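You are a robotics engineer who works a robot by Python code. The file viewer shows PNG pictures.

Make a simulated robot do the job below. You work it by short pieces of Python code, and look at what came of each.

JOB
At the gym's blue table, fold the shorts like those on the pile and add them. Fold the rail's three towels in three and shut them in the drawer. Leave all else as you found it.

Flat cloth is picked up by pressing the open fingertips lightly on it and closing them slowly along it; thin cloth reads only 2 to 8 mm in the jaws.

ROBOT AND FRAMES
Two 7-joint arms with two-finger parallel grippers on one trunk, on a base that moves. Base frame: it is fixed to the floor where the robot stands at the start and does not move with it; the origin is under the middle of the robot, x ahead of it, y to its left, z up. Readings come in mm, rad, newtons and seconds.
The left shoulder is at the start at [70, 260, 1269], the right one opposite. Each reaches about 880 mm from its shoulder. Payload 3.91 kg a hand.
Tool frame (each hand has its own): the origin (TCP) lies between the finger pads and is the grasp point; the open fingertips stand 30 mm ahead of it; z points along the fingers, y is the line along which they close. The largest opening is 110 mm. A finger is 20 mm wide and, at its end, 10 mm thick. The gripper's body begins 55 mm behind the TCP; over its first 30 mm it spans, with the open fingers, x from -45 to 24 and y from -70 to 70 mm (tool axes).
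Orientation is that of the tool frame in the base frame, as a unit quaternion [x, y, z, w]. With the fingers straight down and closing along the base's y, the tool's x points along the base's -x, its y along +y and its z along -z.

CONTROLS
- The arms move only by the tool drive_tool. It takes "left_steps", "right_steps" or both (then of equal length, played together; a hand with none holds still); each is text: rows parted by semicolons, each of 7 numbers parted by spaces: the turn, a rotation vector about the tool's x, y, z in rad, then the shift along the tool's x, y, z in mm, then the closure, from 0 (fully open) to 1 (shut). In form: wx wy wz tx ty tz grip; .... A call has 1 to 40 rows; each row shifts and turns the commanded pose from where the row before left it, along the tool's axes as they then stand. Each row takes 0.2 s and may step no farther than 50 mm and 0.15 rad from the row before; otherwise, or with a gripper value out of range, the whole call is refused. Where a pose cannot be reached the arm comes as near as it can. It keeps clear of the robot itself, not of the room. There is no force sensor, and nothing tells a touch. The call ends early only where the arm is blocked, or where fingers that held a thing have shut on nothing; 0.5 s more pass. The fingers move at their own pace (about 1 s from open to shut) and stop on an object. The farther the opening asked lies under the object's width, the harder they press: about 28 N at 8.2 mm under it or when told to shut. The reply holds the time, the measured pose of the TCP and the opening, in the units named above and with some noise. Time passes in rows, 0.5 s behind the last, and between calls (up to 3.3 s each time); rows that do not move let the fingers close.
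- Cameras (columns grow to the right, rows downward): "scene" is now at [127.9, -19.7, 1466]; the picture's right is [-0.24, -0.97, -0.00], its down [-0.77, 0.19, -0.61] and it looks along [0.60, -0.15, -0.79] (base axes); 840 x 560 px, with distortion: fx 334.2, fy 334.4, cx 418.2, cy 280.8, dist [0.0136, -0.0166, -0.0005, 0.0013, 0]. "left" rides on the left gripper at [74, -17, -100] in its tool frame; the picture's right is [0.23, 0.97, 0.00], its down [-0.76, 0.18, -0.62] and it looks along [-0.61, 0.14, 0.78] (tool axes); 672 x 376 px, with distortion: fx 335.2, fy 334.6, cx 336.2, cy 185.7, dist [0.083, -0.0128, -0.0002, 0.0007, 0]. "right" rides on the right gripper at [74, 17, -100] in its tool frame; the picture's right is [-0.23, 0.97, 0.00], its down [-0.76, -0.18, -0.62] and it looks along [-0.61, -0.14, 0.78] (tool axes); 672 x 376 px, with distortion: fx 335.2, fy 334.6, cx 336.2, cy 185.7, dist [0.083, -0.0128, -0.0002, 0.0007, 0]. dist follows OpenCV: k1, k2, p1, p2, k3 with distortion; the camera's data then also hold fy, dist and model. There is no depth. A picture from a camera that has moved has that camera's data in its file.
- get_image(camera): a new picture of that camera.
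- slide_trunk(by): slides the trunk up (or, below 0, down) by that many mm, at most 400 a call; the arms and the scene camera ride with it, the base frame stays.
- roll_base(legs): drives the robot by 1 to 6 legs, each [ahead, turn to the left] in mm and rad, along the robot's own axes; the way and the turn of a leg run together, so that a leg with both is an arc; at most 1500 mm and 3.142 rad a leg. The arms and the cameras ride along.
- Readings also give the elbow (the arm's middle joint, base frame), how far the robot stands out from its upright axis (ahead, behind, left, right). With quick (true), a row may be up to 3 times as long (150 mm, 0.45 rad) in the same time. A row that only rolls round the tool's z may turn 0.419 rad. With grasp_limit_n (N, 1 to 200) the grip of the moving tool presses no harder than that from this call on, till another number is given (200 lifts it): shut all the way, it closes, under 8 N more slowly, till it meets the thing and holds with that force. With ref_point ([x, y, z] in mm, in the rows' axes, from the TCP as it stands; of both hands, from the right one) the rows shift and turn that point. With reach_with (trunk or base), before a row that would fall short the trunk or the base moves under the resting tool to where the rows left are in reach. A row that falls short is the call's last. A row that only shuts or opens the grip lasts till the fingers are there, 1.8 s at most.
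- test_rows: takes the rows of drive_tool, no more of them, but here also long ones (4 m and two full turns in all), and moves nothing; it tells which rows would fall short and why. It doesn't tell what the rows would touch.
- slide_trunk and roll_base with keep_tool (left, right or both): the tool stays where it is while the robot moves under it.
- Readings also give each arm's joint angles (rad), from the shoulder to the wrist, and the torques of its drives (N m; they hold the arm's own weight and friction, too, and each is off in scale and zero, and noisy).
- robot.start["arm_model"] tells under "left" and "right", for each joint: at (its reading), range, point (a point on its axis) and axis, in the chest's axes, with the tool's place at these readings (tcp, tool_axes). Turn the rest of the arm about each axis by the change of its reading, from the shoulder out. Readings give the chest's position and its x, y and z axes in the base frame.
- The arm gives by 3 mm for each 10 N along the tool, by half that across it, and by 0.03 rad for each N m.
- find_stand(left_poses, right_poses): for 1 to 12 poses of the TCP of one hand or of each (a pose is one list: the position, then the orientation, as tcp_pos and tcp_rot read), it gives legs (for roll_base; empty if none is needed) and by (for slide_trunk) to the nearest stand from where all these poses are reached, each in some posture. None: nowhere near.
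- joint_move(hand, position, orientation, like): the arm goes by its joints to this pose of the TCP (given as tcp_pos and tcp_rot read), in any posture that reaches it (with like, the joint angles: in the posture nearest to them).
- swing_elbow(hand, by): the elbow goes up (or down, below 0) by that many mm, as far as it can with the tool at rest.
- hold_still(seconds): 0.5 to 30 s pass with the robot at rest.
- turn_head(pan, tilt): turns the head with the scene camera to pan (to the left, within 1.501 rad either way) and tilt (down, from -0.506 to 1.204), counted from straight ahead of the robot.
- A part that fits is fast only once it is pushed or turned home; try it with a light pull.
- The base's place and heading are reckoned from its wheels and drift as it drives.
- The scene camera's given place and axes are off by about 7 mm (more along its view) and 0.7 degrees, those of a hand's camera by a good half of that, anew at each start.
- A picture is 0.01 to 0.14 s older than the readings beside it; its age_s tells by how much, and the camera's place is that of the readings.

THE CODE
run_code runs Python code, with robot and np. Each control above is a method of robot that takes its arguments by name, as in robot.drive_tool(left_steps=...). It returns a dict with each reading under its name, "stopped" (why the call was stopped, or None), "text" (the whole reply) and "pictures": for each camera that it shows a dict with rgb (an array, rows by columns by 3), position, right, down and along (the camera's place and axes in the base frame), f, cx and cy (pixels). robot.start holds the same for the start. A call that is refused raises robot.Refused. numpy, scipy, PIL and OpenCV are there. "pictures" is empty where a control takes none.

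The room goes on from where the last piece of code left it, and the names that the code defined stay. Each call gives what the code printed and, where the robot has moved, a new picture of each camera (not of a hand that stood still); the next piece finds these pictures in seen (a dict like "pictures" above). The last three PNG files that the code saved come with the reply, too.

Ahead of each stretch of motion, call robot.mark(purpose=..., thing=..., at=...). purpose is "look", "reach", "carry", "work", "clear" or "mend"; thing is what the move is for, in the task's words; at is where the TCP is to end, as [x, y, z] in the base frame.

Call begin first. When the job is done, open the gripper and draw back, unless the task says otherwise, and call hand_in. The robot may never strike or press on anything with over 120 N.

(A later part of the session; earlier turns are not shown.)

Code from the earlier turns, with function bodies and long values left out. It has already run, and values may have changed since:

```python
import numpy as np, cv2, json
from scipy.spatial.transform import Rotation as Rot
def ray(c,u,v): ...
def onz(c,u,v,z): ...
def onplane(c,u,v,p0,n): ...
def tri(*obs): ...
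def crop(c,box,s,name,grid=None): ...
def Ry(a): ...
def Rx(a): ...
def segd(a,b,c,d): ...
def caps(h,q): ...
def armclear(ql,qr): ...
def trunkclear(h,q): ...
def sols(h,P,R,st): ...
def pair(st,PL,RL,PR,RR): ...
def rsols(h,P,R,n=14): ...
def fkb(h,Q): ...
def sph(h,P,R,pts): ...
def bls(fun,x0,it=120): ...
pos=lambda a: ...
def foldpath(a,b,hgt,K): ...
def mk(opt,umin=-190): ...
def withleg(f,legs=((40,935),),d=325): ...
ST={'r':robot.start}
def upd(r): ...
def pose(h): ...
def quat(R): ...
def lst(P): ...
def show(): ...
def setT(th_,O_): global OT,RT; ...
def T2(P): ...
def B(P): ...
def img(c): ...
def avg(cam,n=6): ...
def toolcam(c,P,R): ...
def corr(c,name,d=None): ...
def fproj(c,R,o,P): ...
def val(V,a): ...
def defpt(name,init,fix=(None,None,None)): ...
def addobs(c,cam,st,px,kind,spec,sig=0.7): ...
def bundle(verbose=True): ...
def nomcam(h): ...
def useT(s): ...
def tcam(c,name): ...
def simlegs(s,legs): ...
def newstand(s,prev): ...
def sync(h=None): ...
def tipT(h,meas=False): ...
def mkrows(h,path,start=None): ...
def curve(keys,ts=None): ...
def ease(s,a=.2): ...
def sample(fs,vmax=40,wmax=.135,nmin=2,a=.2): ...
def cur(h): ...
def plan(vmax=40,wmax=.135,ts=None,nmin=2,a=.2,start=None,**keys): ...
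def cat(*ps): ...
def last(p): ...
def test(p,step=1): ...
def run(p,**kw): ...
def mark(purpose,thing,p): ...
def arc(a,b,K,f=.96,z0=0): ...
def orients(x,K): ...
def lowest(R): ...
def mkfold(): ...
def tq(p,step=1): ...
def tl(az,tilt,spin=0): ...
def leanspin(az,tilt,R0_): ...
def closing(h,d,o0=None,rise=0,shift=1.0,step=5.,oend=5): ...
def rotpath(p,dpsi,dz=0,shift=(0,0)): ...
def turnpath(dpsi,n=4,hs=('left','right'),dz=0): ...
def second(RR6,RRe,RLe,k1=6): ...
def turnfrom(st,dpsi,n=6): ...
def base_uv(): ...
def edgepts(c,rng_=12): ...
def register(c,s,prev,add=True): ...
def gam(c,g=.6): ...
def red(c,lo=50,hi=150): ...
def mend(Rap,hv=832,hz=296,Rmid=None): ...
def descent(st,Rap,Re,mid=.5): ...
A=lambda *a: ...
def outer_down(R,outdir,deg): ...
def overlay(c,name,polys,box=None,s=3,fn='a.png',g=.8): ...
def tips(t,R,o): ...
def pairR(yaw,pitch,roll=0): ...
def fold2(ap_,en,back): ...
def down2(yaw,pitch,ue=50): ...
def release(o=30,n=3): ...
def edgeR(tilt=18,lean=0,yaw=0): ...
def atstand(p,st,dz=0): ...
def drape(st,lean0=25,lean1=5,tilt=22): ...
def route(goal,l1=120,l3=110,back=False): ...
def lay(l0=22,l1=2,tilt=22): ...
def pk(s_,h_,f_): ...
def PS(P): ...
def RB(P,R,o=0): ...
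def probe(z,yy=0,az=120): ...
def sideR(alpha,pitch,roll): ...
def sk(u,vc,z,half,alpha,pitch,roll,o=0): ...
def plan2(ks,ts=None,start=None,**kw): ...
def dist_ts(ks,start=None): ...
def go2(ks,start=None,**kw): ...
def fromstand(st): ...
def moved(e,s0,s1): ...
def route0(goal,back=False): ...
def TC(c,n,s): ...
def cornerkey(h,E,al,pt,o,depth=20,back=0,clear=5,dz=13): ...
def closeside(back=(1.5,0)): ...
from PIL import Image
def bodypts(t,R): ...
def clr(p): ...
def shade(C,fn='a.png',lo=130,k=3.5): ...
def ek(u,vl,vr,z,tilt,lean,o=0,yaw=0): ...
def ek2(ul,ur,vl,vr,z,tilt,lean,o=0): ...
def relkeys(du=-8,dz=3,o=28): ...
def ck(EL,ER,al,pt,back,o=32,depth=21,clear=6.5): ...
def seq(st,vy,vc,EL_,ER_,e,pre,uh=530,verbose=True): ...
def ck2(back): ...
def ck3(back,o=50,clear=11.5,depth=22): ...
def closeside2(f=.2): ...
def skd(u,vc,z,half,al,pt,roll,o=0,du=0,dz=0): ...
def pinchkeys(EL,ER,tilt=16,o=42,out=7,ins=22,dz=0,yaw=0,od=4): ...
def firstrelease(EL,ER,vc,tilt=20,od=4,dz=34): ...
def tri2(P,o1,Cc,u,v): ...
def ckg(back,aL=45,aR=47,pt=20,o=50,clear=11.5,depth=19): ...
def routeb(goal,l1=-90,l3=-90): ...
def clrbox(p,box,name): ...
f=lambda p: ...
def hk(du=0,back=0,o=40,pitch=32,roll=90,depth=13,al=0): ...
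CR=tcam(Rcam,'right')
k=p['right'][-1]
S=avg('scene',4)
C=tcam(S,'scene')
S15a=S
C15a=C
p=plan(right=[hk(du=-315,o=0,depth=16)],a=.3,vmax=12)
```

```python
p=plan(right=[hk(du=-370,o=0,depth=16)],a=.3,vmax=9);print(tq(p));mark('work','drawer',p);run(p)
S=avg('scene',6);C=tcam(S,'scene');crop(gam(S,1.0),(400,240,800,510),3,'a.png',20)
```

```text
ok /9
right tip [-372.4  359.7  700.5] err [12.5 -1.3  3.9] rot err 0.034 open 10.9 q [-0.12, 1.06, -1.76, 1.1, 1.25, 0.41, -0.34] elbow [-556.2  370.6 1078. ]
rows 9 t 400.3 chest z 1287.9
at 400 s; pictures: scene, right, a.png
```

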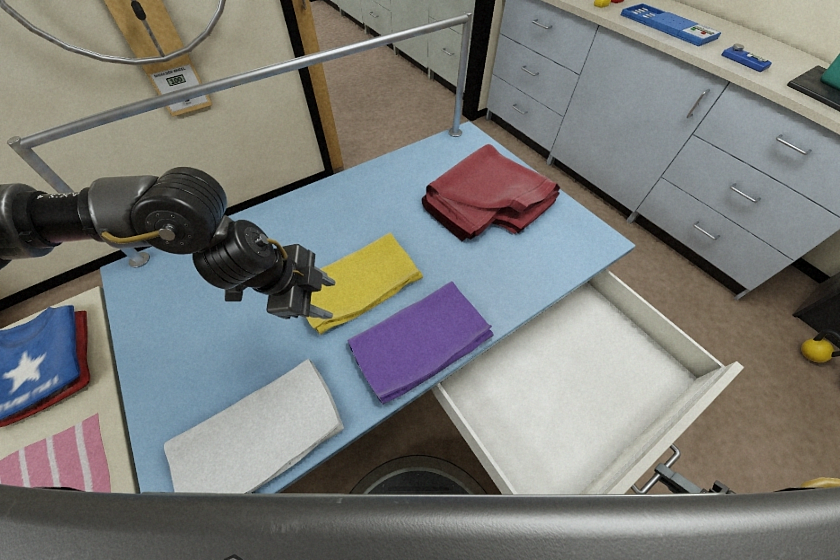

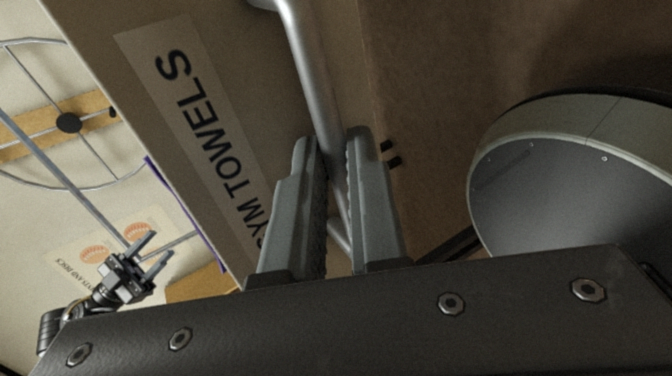

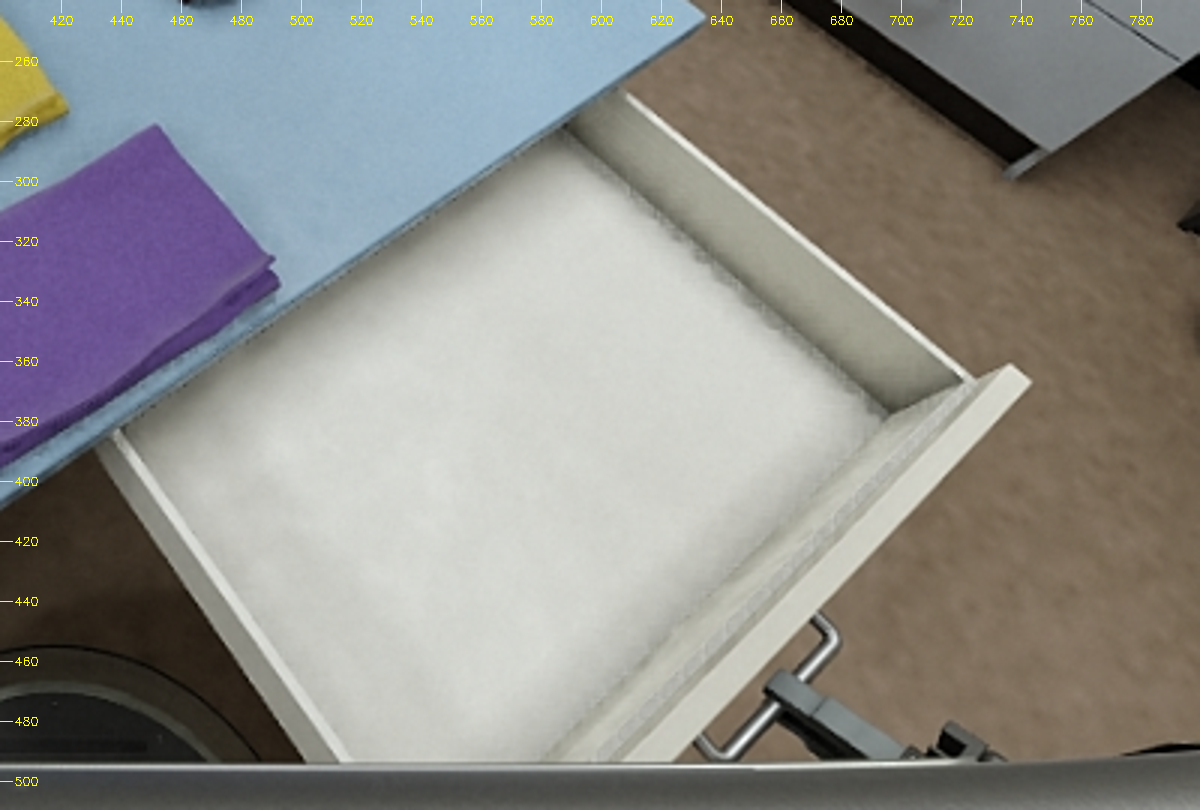

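```python
t,R=tipT('right',True);k=cur('right')
p={'right':[((t+k[0])/2,k[1],0),(t+A(1,0,-3),k[1],0),(t+A(1,0,-3),k[1],20),(t+A(1,0,-3),k[1],32)]}
mark('clear','drawer',p);run(p,grasp_limit_n=200)
S=avg('scene',6);C=tcam(S,'scene');S15b=S;C15b=C
Rcam=avg('right',3);CR=tcam(Rcam,'right')
crop(gam(S,1.2),(660,330,770,420),10,'a.png',10);crop(gam(S15a,1.2),(610,280,720,370),10,'b.png',10);crop(gam(S15a,1.2),(420,400,560,495),8,'c.png',10)
```

```text
right tip [-371.9  359.4  696.8] err [-0.5 -0.3 -0.6] rot err 0.001 open 31.8 q [-0.09, 1.08, -1.78, 1.17, 1.19, 0.38, -0.38] elbow [-554.5  362.7 1086. ]
rows 4 t 402.0 chest z 1287.8
at 402 s; pictures: scene, right, a.png, b.png, c.png
```

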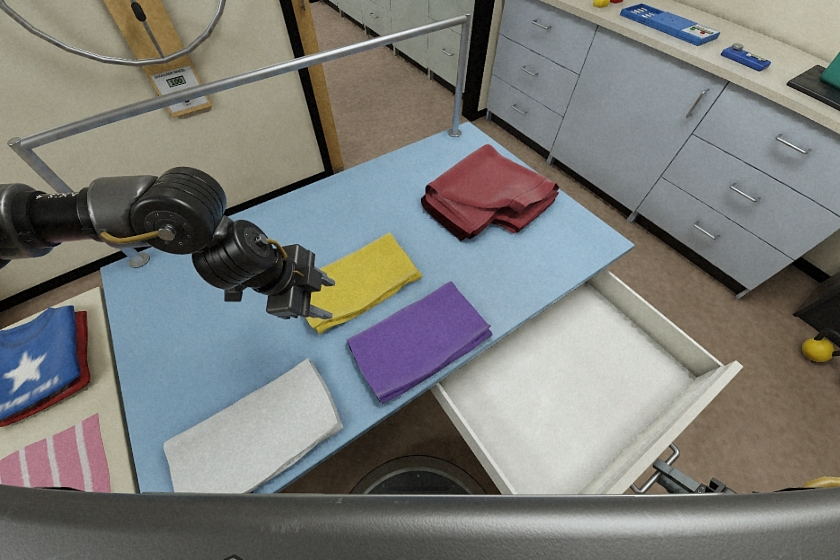

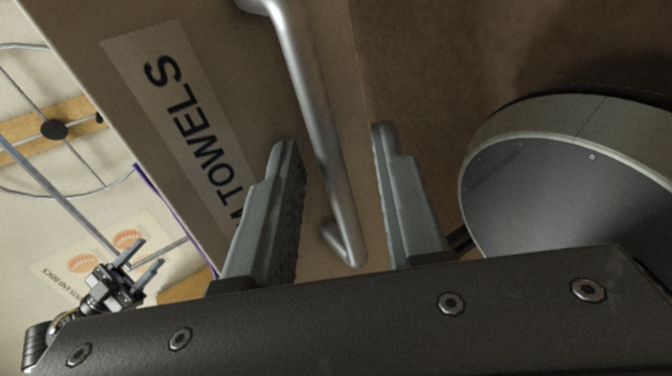

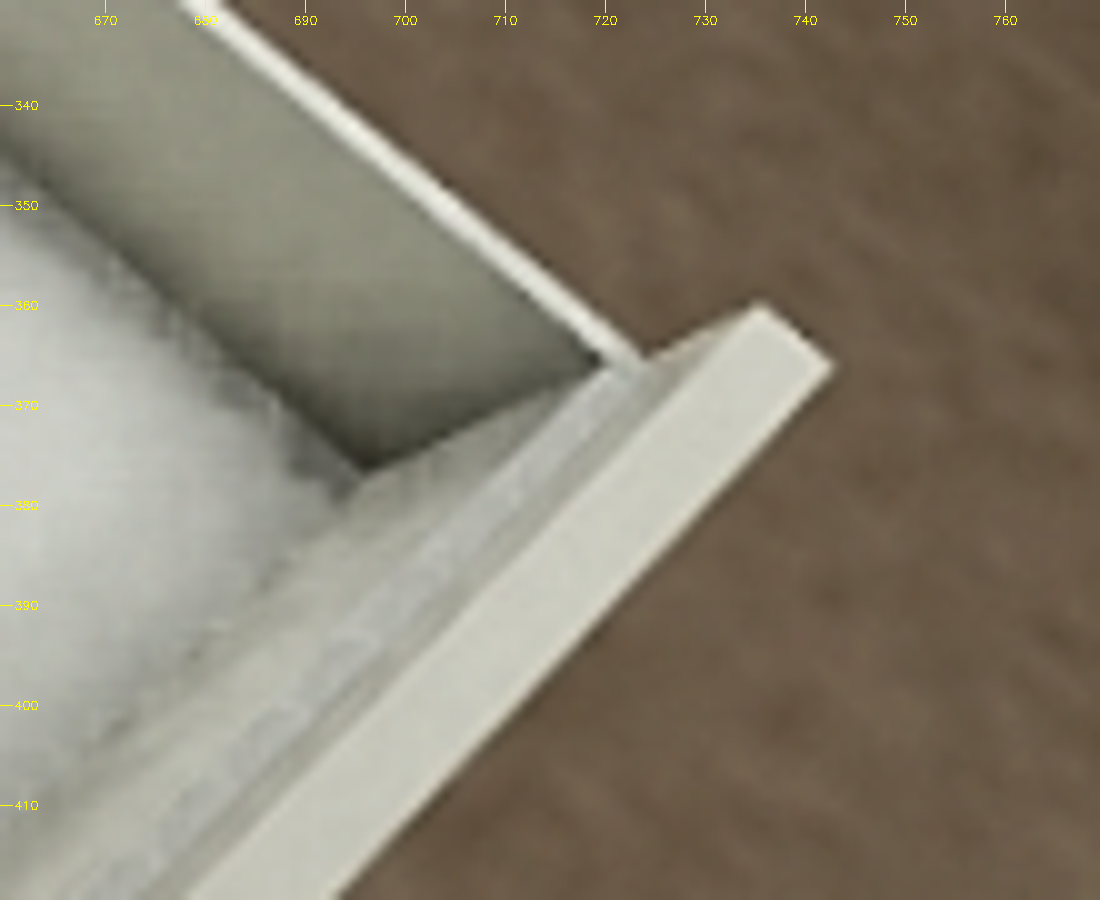

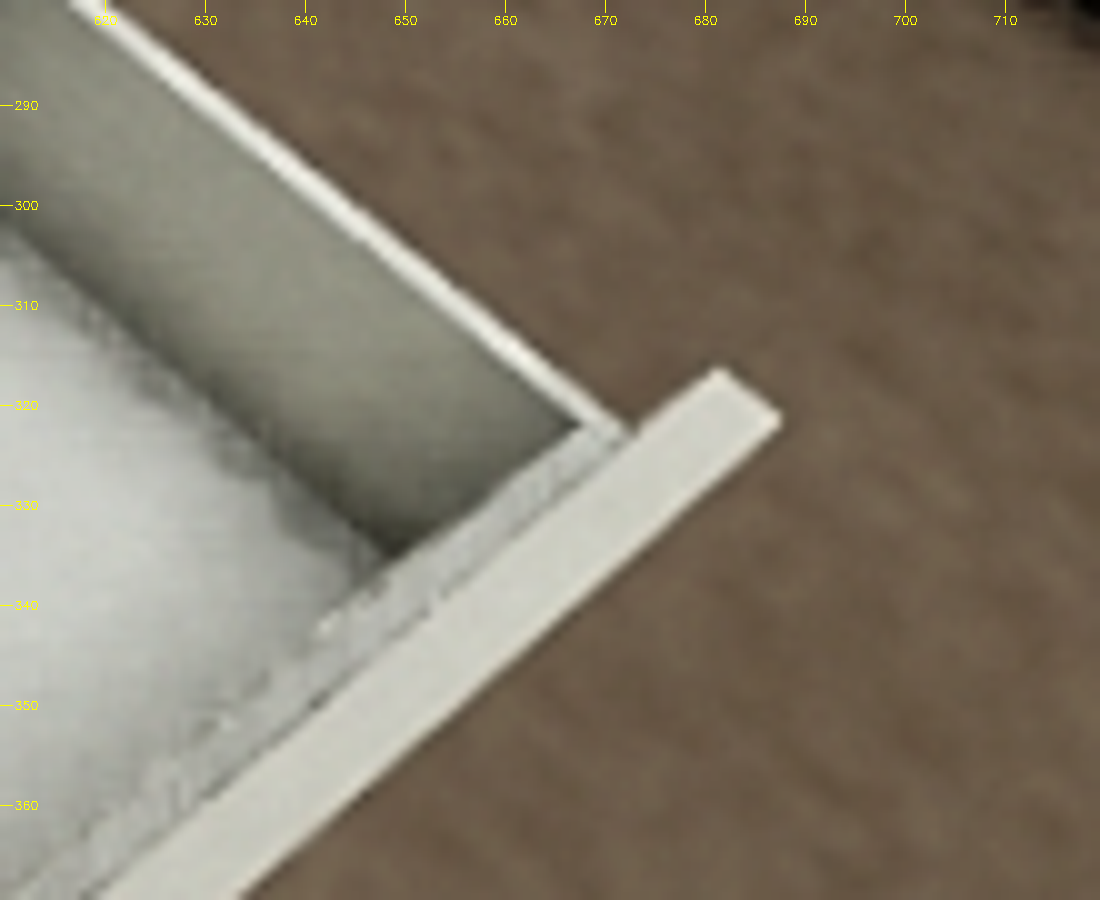

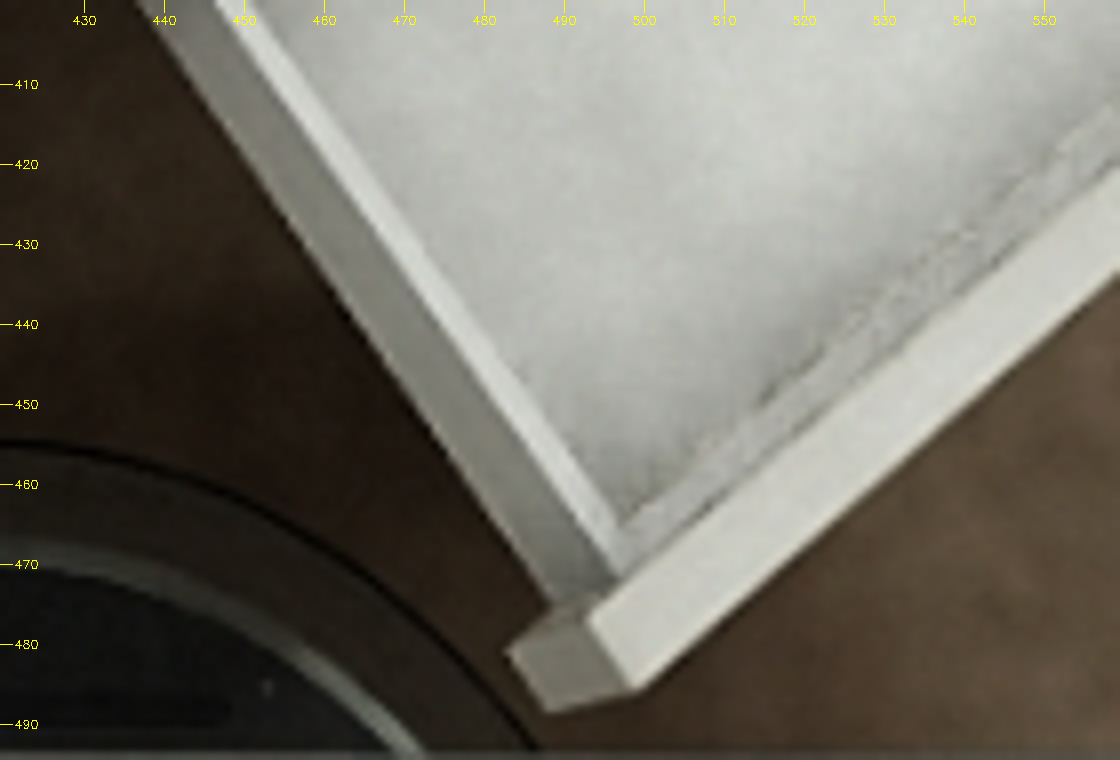

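```python
def shifted(Cc,du):
    d=dict(Cc);d['position']=np.array(Cc['position'])+A(du,0,0);return d
for D in(133,135,137):
    Ca=shifted(C15a,-D)
    print(D,'panel outer top',tri((C15b,742.8,366),(Ca,687.7,321.5)),'inner top',tri((C15b,735.5,360),(Ca,681.3,316.3))[0])
    w=tri((C15b,719.6,365.6),(Ca,667.8,321.8))[0];print('  wall inner top',w,'floor',onplane(C15b,696.5,376.5,w,A(0,1,0)))
    print('  left inner top',onz(Ca,497.3,465,w[2]),'left panel top',onz(Ca,499,486,764),onz(Ca,493,477.3,764))
print('bar',tri((C15b,639,491),(CR,355,262)))
```

```text
133 panel outer top (array([-344.9,   58.4,  760.2]), [0.1, 0.1]) inner top [-328.2   58.   759.9]
  wall inner top [-319.6   78.8  738.8] floor [-319.3   78.8  661.6]
  left inner top [-319.1  630.3  738.8] left panel top [-344.9  655.9  764. ] [-328.5  655.9  764. ]
135 panel outer top (array([-347.7,   47.2,  749.4]), [0.1, 0.1]) inner top [-330.8   46.8  749.1]
  wall inner top [-322.    68.   727.8] floor [-321.8   68.   649.4]
  left inner top [-321.6  627.8  727.8] left panel top [-346.9  655.9  764. ] [-330.5  655.9  764. ]
137 panel outer top (array([-350.6,   36.1,  738.7]), [0.1, 0.1]) inner top [-333.4   35.7  738.4]
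  wall inner top [-324.5   57.1  716.7] floor [-324.3   57.1  637.2]
  left inner top [-324.   625.2  716.7] left panel top [-348.9  655.9  764. ] [-332.5  655.9  764. ]
bar (array([-376.7,  425. ,  706. ]), [0.7, 0.7])
at 402 s; pictures: none, as the robot has not moved
```

```python
def pk(u,v,yaw,half,z,tl_,tr_,lean,o=0,dzr=0):
    a=np.radians(yaw);l=A(-np.sin(a),np.cos(a),0)
    return (A(u,v,z)+half*l,edgeR(tl_,lean,yaw)[0],o),(A(u,v,z+dzr)-half*l,edgeR(tr_,lean,yaw)[1],o)
def bodypts(t,R):
    P=t-30*R[:,2];return P+BP@R.T
def box_(xs,ys,zs): return [[x,y,z] for x in xs for y in ys for z in zs]
BP=np.array(box_((-45,-10,24),(-70,-35,0,35,70),(-55,-85))+box_((58,80,100),(-37,0,37),(-84,-120))+box_((-68,),(-22,22),(-62,-112))+[[50*np.cos(a),50*np.sin(a),z] for a in np.arange(0,6.3,.785) for z in(-120,-200)],float)
BOX={'table':((0,699),(0,1181),(768,801)),'panel':((-345,-328),(66,656),(660,768)),'fwall':((-328,-317),(76,645),(660,747)),'lwall':((-328,0),(633,645),(660,747)),'rwall':((-328,0),(75,87),(660,747))}
def gaps(p,boxes=None):
    out={}
    for h in p:
        Q=np.vstack([np.vstack([bodypts(t,R)]+[t+R@A(x,sg*(o/2+y),z) for x in(-10,10) for sg in(1,-1) for y,z in((10,0),(14,-25),(16,-55))]) for t,R,o in p[h]])
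        for n,b in (boxes or BOX).items():
            b=np.array(b,float);d=np.linalg.norm(np.maximum(np.maximum(b[:,0]-Q,Q-b[:,1]),0),axis=1).min()
            if d<45: out[h[0]+'-'+n]=int(d)
    return out
b0=base_uv();UC=-166
k0={'left':cur('left'),'right':cur('right')}
t,R,o=cur('right')
kr1=(t-42*R[:,2],R,32);kr2=(A(-380,380,880),sideR(25,50,125)[1],45)
def lane(vf,half=72,tl_=-4,tr_=10):
    return [pk(UC,vf+12,-90,half,900,tl_,tr_,16),pk(UC,vf+10,-90,half,797,tl_,tr_,16),pk(UC,vf+40,-90,half,775,tl_,tr_,16),pk(UC,vf+110,-90,half,712,tl_,tr_,14),pk(UC,vf+150,-90,half,735,tl_,tr_,14,45),pk(UC,vf+160,-90,half,890,tl_,tr_,10,45)]
for tl_,tr_ in((-4,10),(2,10)):
    h1=pk(36,622,0,72,880,tl_,tr_,10,56);g=pk(36,622,0,72,806,tl_,tr_,10,56);up=pk(90,622,-20,72,965,tl_,tr_,10)
    pa=plan(left=[k0['left'],k0['left'],h1[0],g[0]],right=[kr1,kr2,h1[1],g[1]],ts=[0,.5,2,6,7]);pb=go2([up],start=last(pa))
    print(tl_,tq(cat(pa,pb),2),gaps(pa))
    for st in((-200,770,-90),(-215,790,-85),(-200,740,-90)):
        e=moved(last(pb),b0,st);pc=go2(lane(92,72,tl_,tr_),start=e)
        print('  ',st,e['left'][0].round(),e['right'][0].round(),tq(cat(pa,pb,atstand(pc,st)),3)[:130],gaps(pc))
```

```text
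-4 ok /22 {'l-table': 1, 'r-table': 1, 'r-panel': 14, 'r-fwall': 31}
   (-200, 770, -90) [-134.  356.  965.] [-273.  320.  965.] ok /24 {'l-table': 20, 'l-rwall': 44, 'r-panel': 30, 'r-rwall': 43}
   (-215, 790, -85) [-113.  383.  965.] [-249.  336.  965.] ok /24 {'l-table': 21, 'l-rwall': 43, 'r-panel': 31, 'r-rwall': 42}
   (-200, 740, -90) [-134.  326.  965.] [-273.  290.  965.] ok /23 {'l-table': 22, 'l-rwall': 44, 'r-panel': 32, 'r-rwall': 43}
2 ok /22 {'l-table': 1, 'r-table': 1, 'r-panel': 14, 'r-fwall': 31}
   (-200, 770, -90) [-134.  356.  965.] [-273.  320.  965.] ok /24 {'l-table': 10, 'r-panel': 30, 'r-rwall': 43}
   (-215, 790, -85) [-113.  383.  965.] [-249.  336.  965.] ok /24 {'l-table': 11, 'l-rwall': 44, 'r-panel': 31, 'r-rwall': 42}
   (-200, 740, -90) [-134.  326.  965.] [-273.  290.  965.] ok /23 {'l-table': 12, 'r-panel': 32, 'r-rwall': 43}
at 402 s; pictures: scene
```

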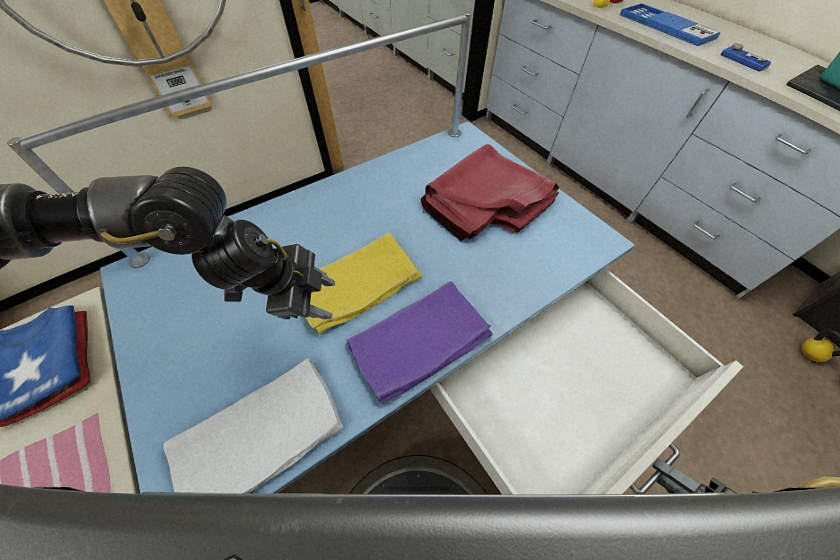

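```python
HALF=88;TL,TR=-7,8;UC=-168
def gk(uL,uR,vc,z,o=56,out=8,lean=7):
    """uL/uR: near edge of the folded towel under each hand"""
    a,b=pk(0,vc,0,HALF,z,TL,TR,lean,o);return (a[0]+A(uL-out+o/2,0,0),a[1],o),(b[0]+A(uR-out+o/2,0,0),b[1],o)
h1=gk(13,10,623,856)
kr2=(A(-345,395,890),sideR(30,52,130)[1],45);kr3=(A(-110,490,905),sideR(72,72,168)[1],54)
pa=plan(left=[k0['left'],k0['left'],((k0['left'][0]+h1[0][0])/2+A(0,0,8),Rot.from_matrix(np.array([k0['left'][1],h1[0][1]])).mean().as_matrix(),56),h1[0]],right=[kr1,kr2,kr3,h1[1]],ts=[0,.6,2.6,5,6.6],a=.15)
print(tq(pa),len(pa['left']),gaps({'right':pa['right'][3:]}))
if tq(pa).startswith('ok'):
    mark('reach','purple towel',pa);run(pa)
    S=avg('scene',4);C=tcam(S,'scene');Lc=avg('left',3);Rcam=avg('right',3);CL=tcam(Lc,'left');CR=tcam(Rcam,'right')
    crop(gam(Lc,.75),(100,0,560,240),2.5,'a.png',20);crop(gam(Rcam,.75),(120,0,580,240),2.5,'b.png',20)
```

```text
ok /26 26 {'r-panel': 44}
left tip [ 32.3 710.7 855.4] err [-0.7 -0.3 -0.6] rot err 0.002 open 56.6 q [1.53, -0.19, -2.1, 1.96, -1.26, -0.17, 2.74] elbow [ 186.1  756.5 1258. ]
right tip [ 28.8 534.4 856. ] err [-1.2 -0.6  0. ] rot err 0.005 open 53.8 q [1.29, 0.44, -1.7, 1.93, -1.23, -0.33, 0.82] elbow [-148.5  311.6 1185. ]
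rows 26 t 407.9 chest z 1288.8
at 408 s; pictures: scene, right, left, a.png, b.png
```

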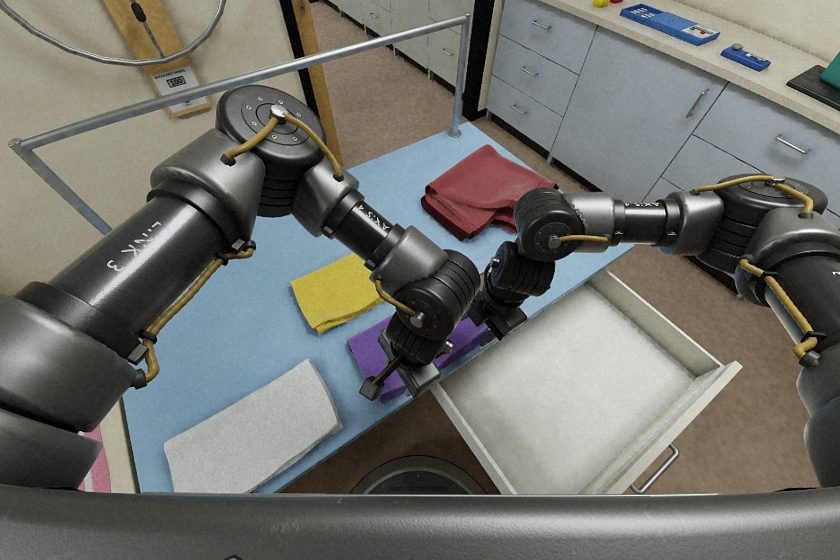

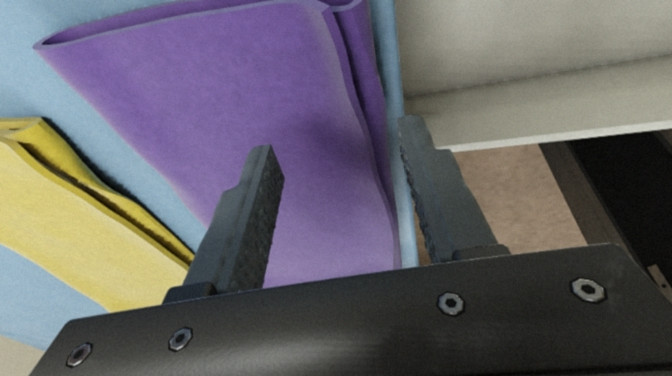

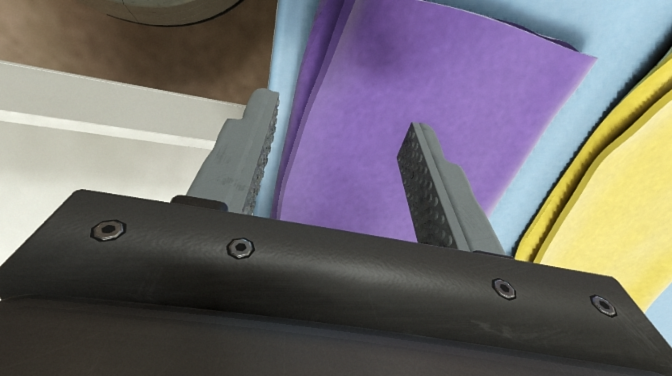

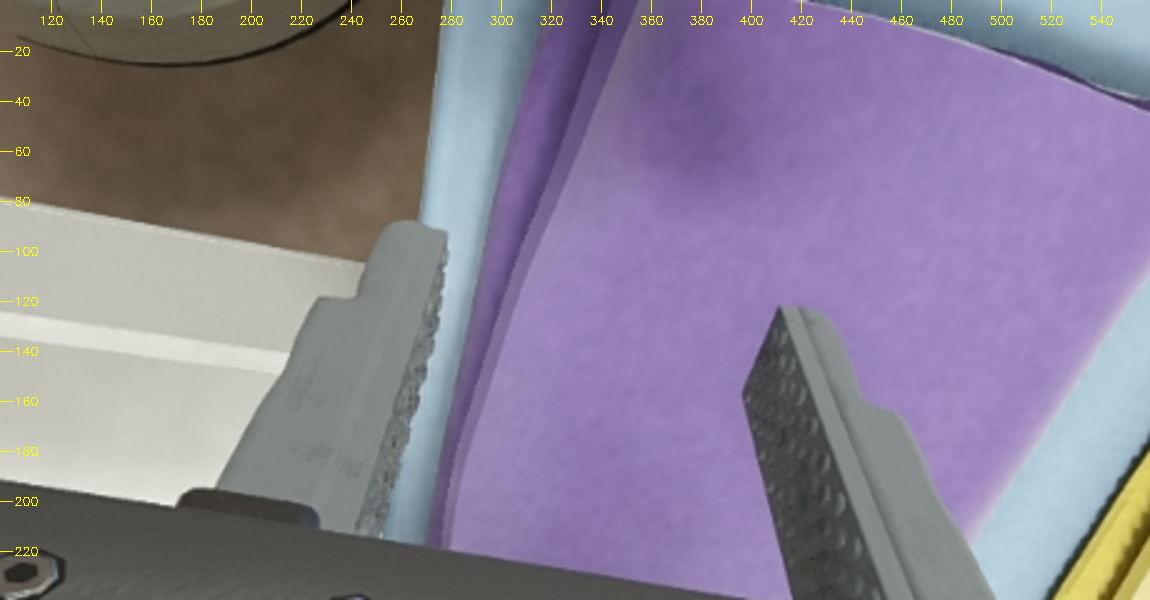

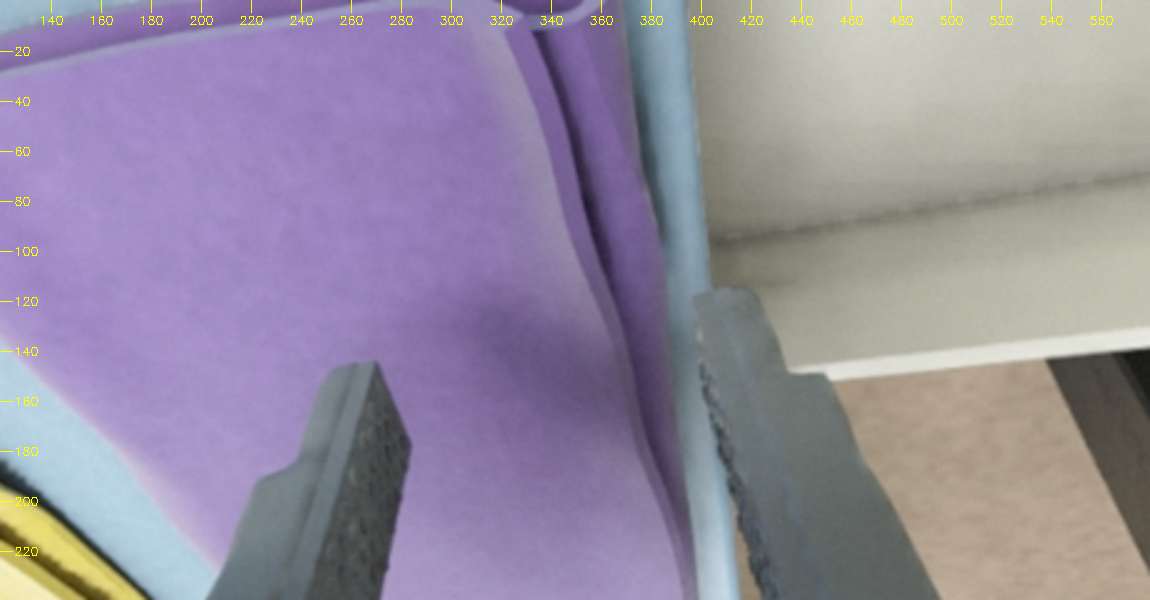

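```python
f=lambda Cc,pts,z:[onz(Cc,x,y,z).round(1).tolist() for x,y in pts]
print('L nose',f(CL,((308,35),(297,80),(287,120)),811),'hem',f(CL,((337,40),(318,90),(303,125)),826),'table',f(CL,((274,40),(269,80)),798))
print('R nose',f(CR,((373,40),(381,85),(386,120)),811),'hem',f(CR,((337,40),(348,85),(362,125)),826),'table',f(CR,((398,40),(402,100)),798))
# left wall of the drawer: top inner edge and floor line
def planefrom(Cc,a,b):
    o,d1=ray(Cc,*a);_,d2=ray(Cc,*b);n=np.cross(d1,d2);return o,n/np.linalg.norm(n)
def meet(P1,P2,u):
    M=np.array([P1[1][1:],P2[1][1:]]);r=np.array([P1[1]@P1[0]-P1[1][0]*u,P2[1]@P2[0]-P2[1][0]*u]);return np.linalg.solve(M,r)
topR=planefrom(CR,(440,146),(578,129));topL=planefrom(CL,(100,134),(212,148))
print('wall top inner',meet(topR,topL,-60));vw=meet(topR,topL,-60)[0]
print('floor',[onplane(CR,x,y,A(0,vw,0),A(0,1,0)).round(1).tolist() for x,y in((410,96),(490,83),(575,69))])
```

```text
L nose [[16.7, 737.3, 811.0], [14.8, 714.9, 811.0], [12.9, 692.0, 811.0]] hem [[28.5, 740.2, 826.0], [24.3, 716.2, 826.0], [20.2, 696.7, 826.0]] table [[1.1, 729.2, 798.0], [0.9, 708.4, 798.0]]
R nose [[10.6, 509.8, 811.0], [9.8, 533.2, 811.0], [9.7, 555.3, 811.0]] hem [[24.0, 500.2, 826.0], [23.6, 521.4, 826.0], [21.0, 545.2, 826.0]] table [[-0.4, 518.1, 798.0], [0.3, 552.6, 798.0]]
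wall top inner [634.6 748.9]
floor [[-5.6, 634.6, 671.4], [-77.5, 634.6, 670.6], [-143.8, 634.6, 670.3]]
at 408 s; pictures: none, as the robot has not moved
```

```python
ZF=671
p=go2([gk(14.5,10.5,623,807.5)],a=.35,vmax=12);print(tq(p))
mark('reach','purple towel',p);run(p)
Lc=avg('left',2);Rcam=avg('right',2)
Image.fromarray(np.vstack([gam(Lc,.75)['rgb'][0:250,150:530],gam(Rcam,.75)['rgb'][0:250,150:530]])).resize((950,1250),Image.LANCZOS).save('a.png')
```

```text
ok /7
left tip [ 33.5 711.2 808.2] err [-1.   0.2  0.7] rot err 0.002 open 56.6 q [1.42, -0.2, -2.17, 1.84, -1.22, -0.24, 2.66] elbow [ 181.   758.9 1218. ]
right tip [ 30.  534.3 808.2] err [-0.5 -0.7  0.7] rot err 0.006 open 56.6 q [1.19, 0.44, -1.72, 1.82, -1.15, -0.39, 0.69] elbow [-155.6  319.7 1153. ]
rows 7 t 410.0 chest z 1288.8
at 410 s; pictures: scene, right, left, a.png
```

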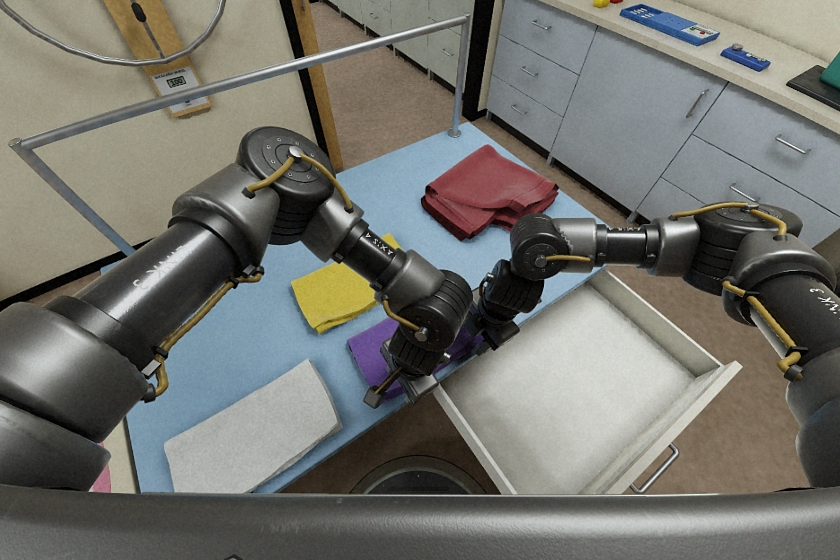

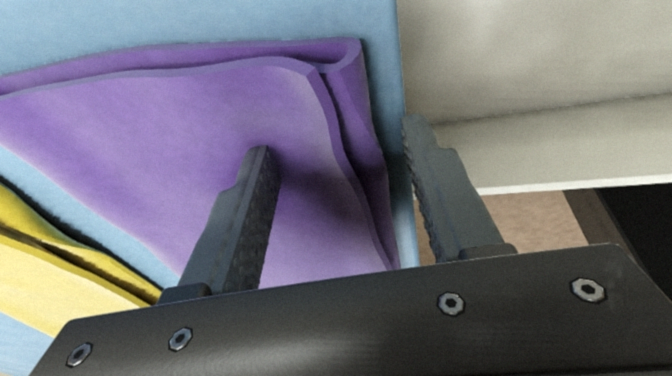

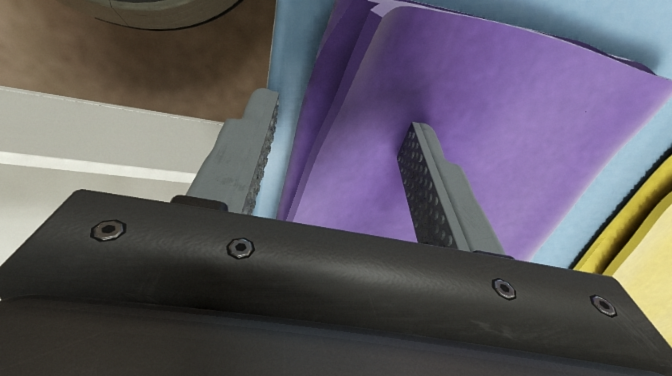

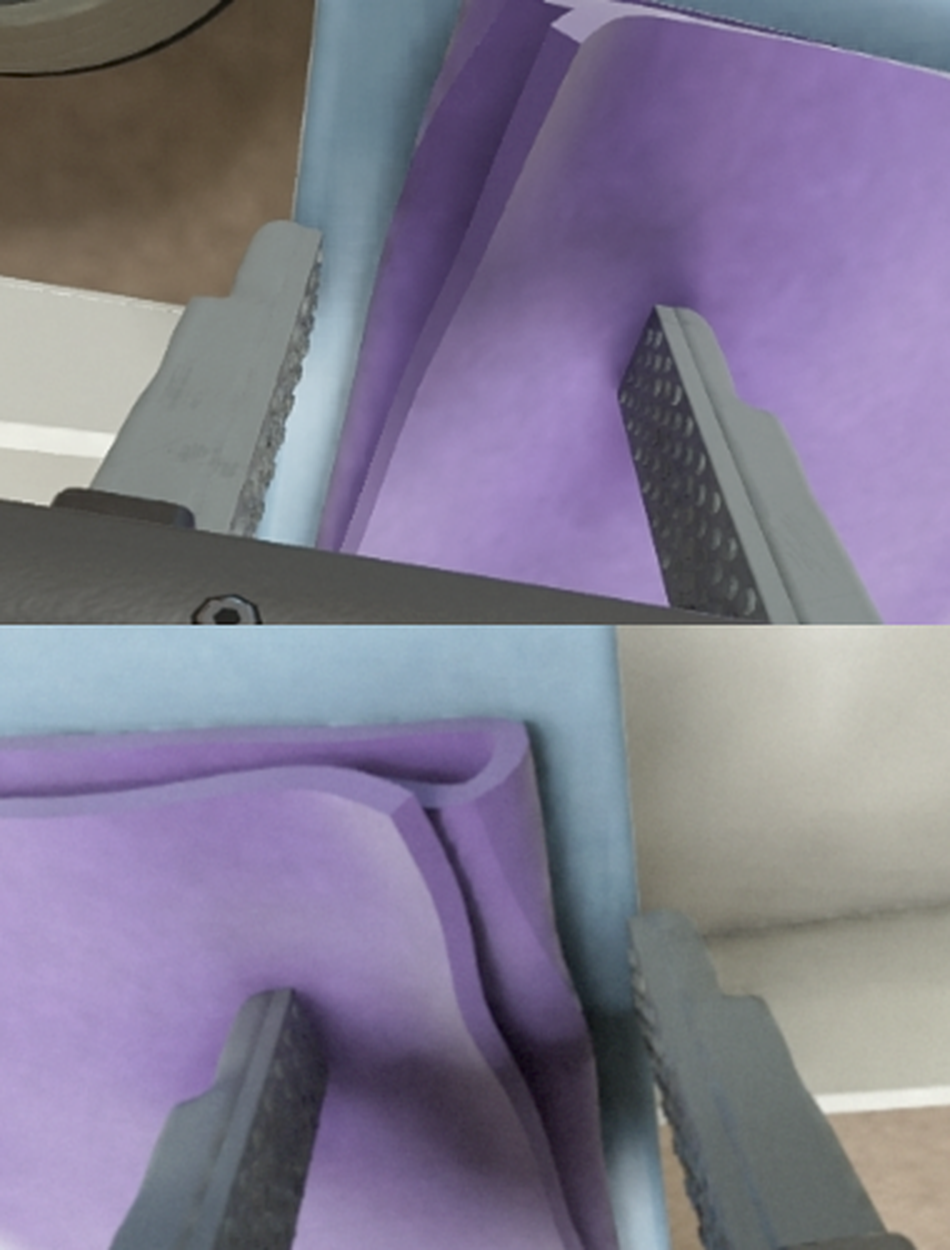

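```python
p={h:closing(h,(1,0,0),rise=-2,oend=12) for h in('left','right')}
mark('reach','purple towel',p);run(p)
Lc=avg('left',2);Rcam=avg('right',2)
Image.fromarray(np.vstack([gam(Lc,.75)['rgb'][0:250,150:530],gam(Rcam,.75)['rgb'][0:250,150:530]])).resize((950,1250),Image.LANCZOS).save('a.png')
```

```text
left tip [ 54.9 709.7 810.9] err [-1.4 -1.3  2.8] rot err 0.003 open 9.1 q [1.44, -0.15, -2.17, 1.83, -1.21, -0.23, 2.6] elbow [ 194.1  769.9 1224. ]
right tip [ 52.  536.3 811.5] err [-0.3  1.3  3.4] rot err 0.005 open 8.2 q [1.21, 0.39, -1.71, 1.75, -1.15, -0.35, 0.66] elbow [-140.6  328.2 1156. ]
rows 12 t 413.1 chest z 1288.8
at 413 s; pictures: scene, right, left, a.png
```

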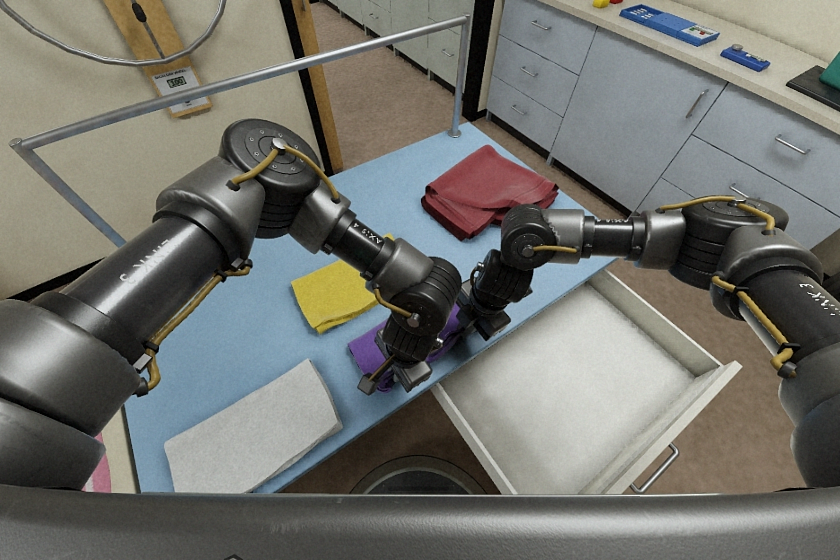

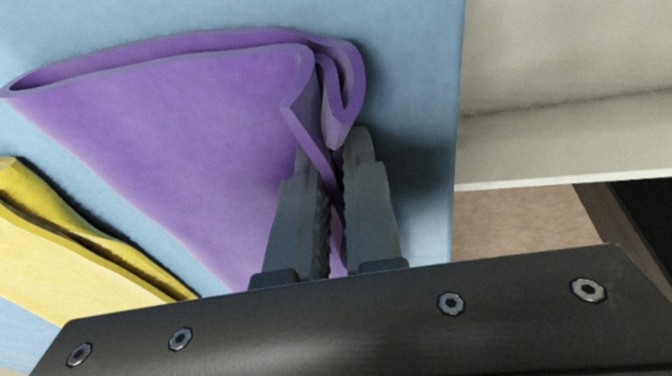

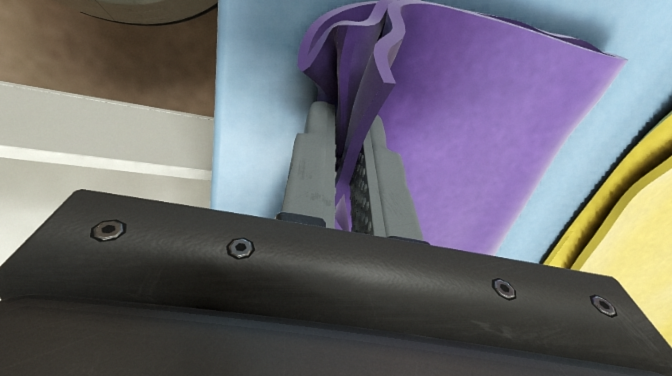

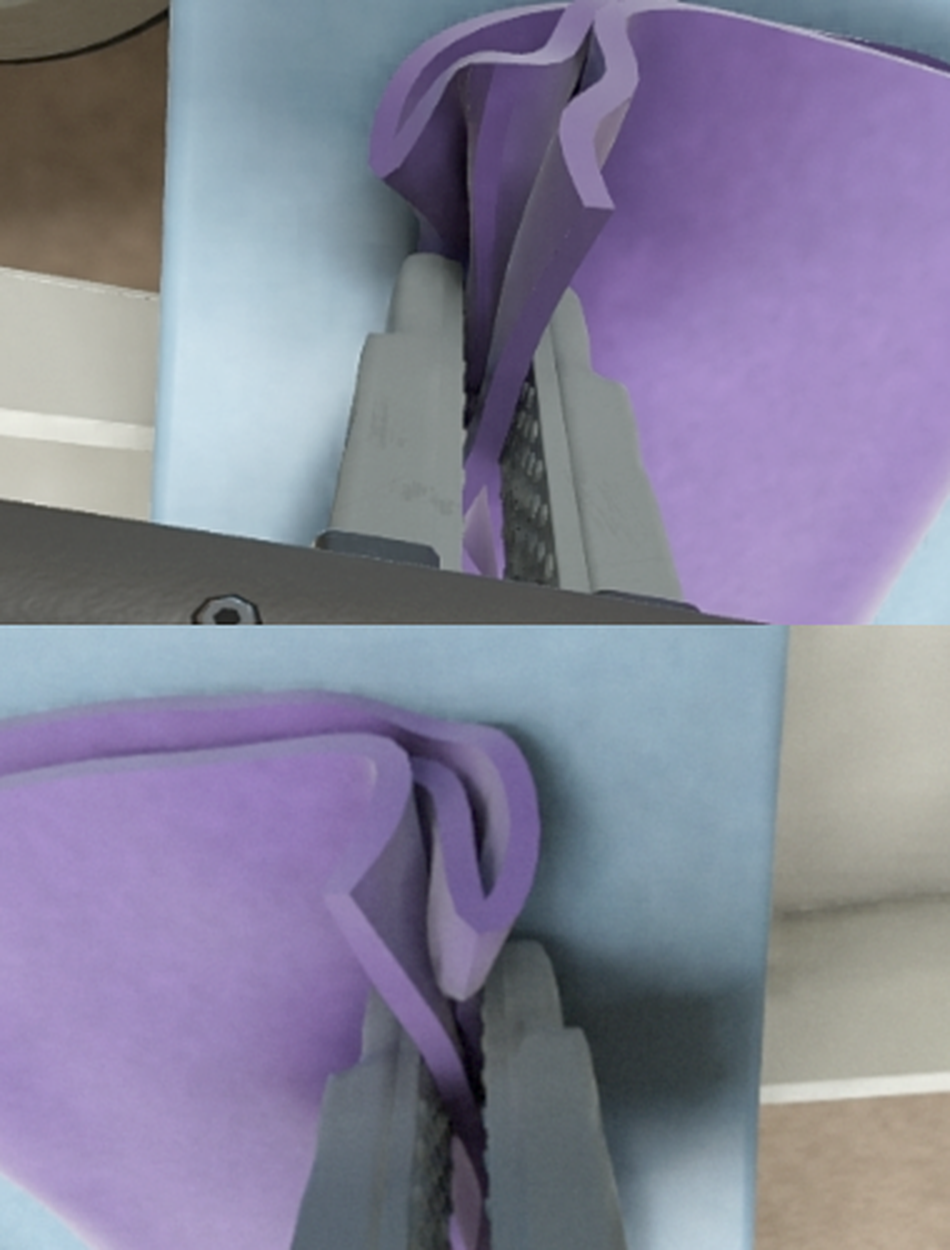

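```python
hf=85.5
ks=[pk(95,623,0,hf,860,TL,TR,8),pk(128,622,-6,hf,925,TL,TR,10),pk(135,605,-30,hf,975,TL,TR,14)]
p=go2(ks,vmax=24,a=.25);print(tq(p))
if tq(p).startswith('ok'):
    mark('carry','purple towel',p);run(p)
    S=avg('scene',3);crop(gam(S,.7),(300,220,560,420),4,'a.png',20)
```

```text
ok /17
left tip [177.  678.8 974.6] err [-0.7 -0.2 -0.4] rot err 0.006 open 8.0 q [1.86, 0.03, -2.07, 2.0, -1.23, -0.1, 2.0] elbow [ 234.9  824.9 1383. ]
right tip [ 91.8 531.3 975. ] err [-0.4  0.4 -0. ] rot err 0.003 open 7.4 q [1.67, 0.31, -1.82, 2.04, -1.21, -0.27, 1.61] elbow [ -99.   333.6 1318. ]
rows 17 t 417.2 chest z 1289.3
at 418 s; pictures: scene, right, left, a.png
```

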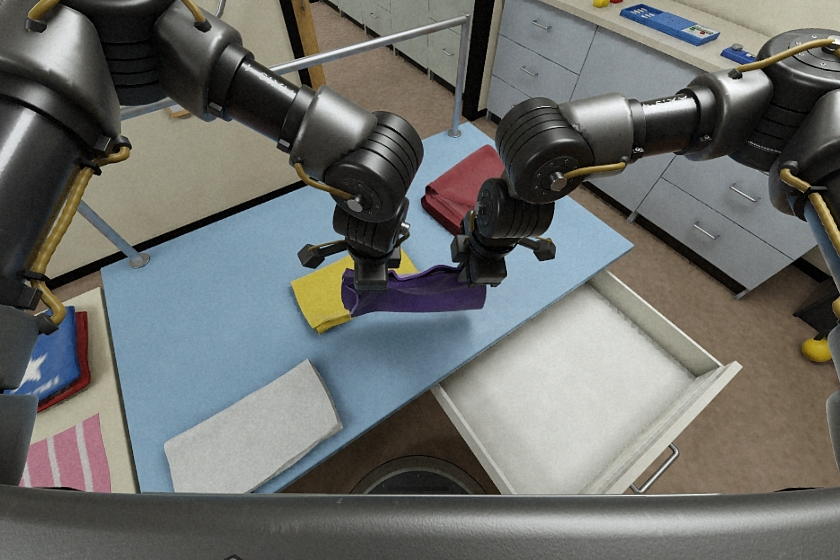

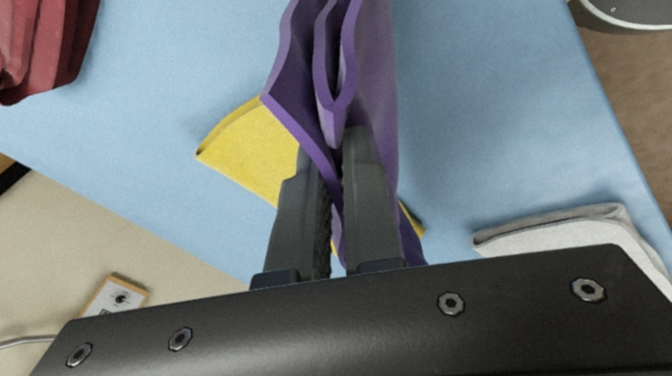

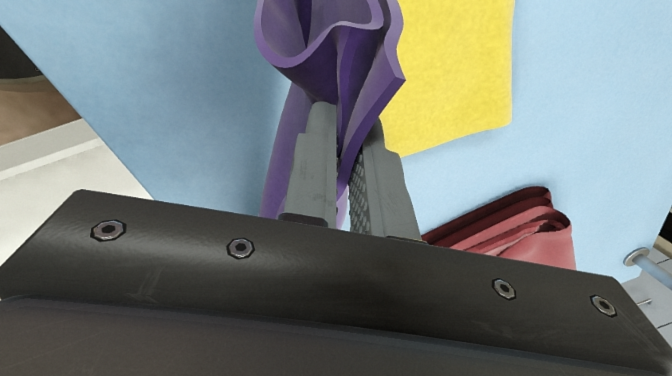

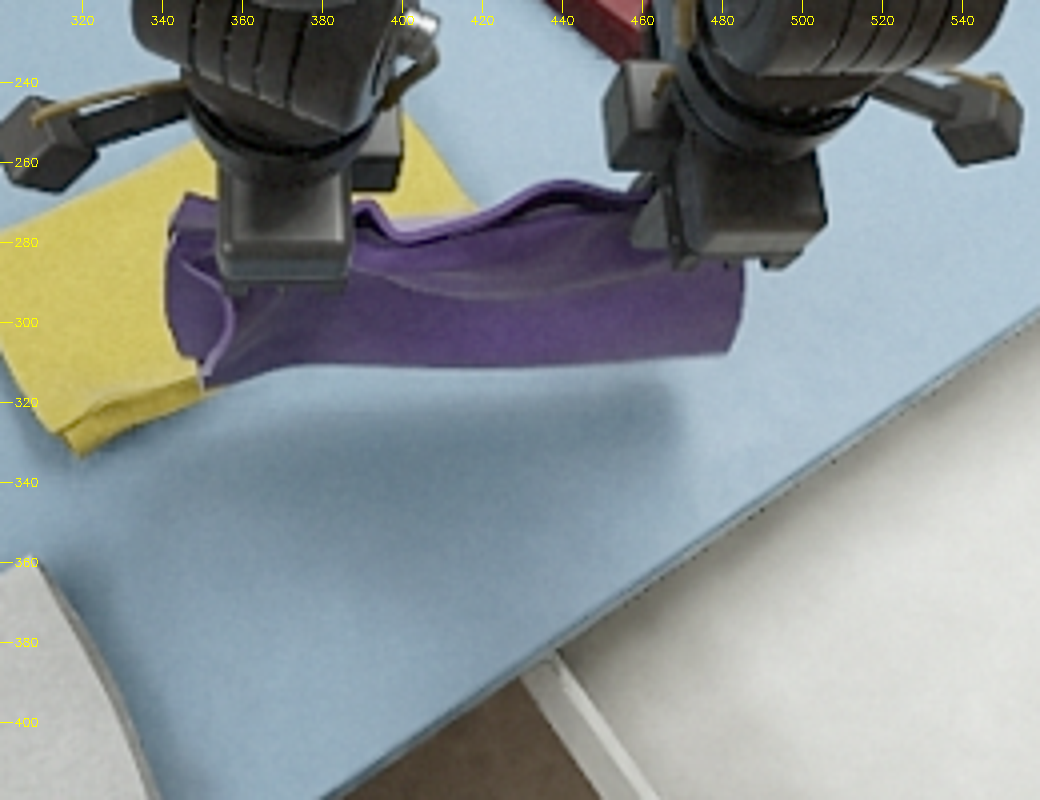

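```python
b0=base_uv();legs=[[122,round(float(np.radians(-90-b0[2])),4)]];print(simlegs(b0,legs))
robot.mark(purpose='carry',thing='purple towel',at=lst(B(A(UC-hf,104,830))))
r=upd(robot.roll_base(legs=legs));S=avg('scene',5);register(S,'s16','s15');sync();show()
C=tcam(S,'scene')
DR=[np.array([[0,87,748],[-317,87,748],[-317,634,748],[0,634,748]]),np.array([[0,87,671],[-317,87,671],[-317,634,671],[0,634,671]]),np.array([[0,0,795],[0,900,795]])]
overlay(S,'scene',DR,(200,150,640,500),2.6,'a.png',.9)
```

```text
[-210.   764.2  -90. ]
reg s16 [-18.89, 625.6, -493.06] {'F': (18, -0.0), 'B': (5, -0.03), 'R': (17, -0.01), 'L': (0, 0.0)} base [-210.3  763.3  -90. ]
t 421.4 base [673.4, 298.0, -1.904] chest [673.7, 297.2, 1289.3]
left tcp [ 607.4 -170.8 1003.7] uv [-121.6  299.  1003.7] z [0.14, -0.23, -0.96] y [0.07, -0.97, 0.24] open 8.1 q [1.86, 0.04, -2.07, 2.0, -1.23, -0.1, 2.0]
right tcp [ 441.5 -128.2 1004. ] uv [-292.3  285.6 1004. ] z [0.15, -0.23, -0.96] y [-0.07, 0.97, -0.24] open 7.3 q [1.67, 0.31, -1.82, 2.04, -1.21, -0.26, 1.6]
at 423 s; pictures: scene, right, left, a.png
```

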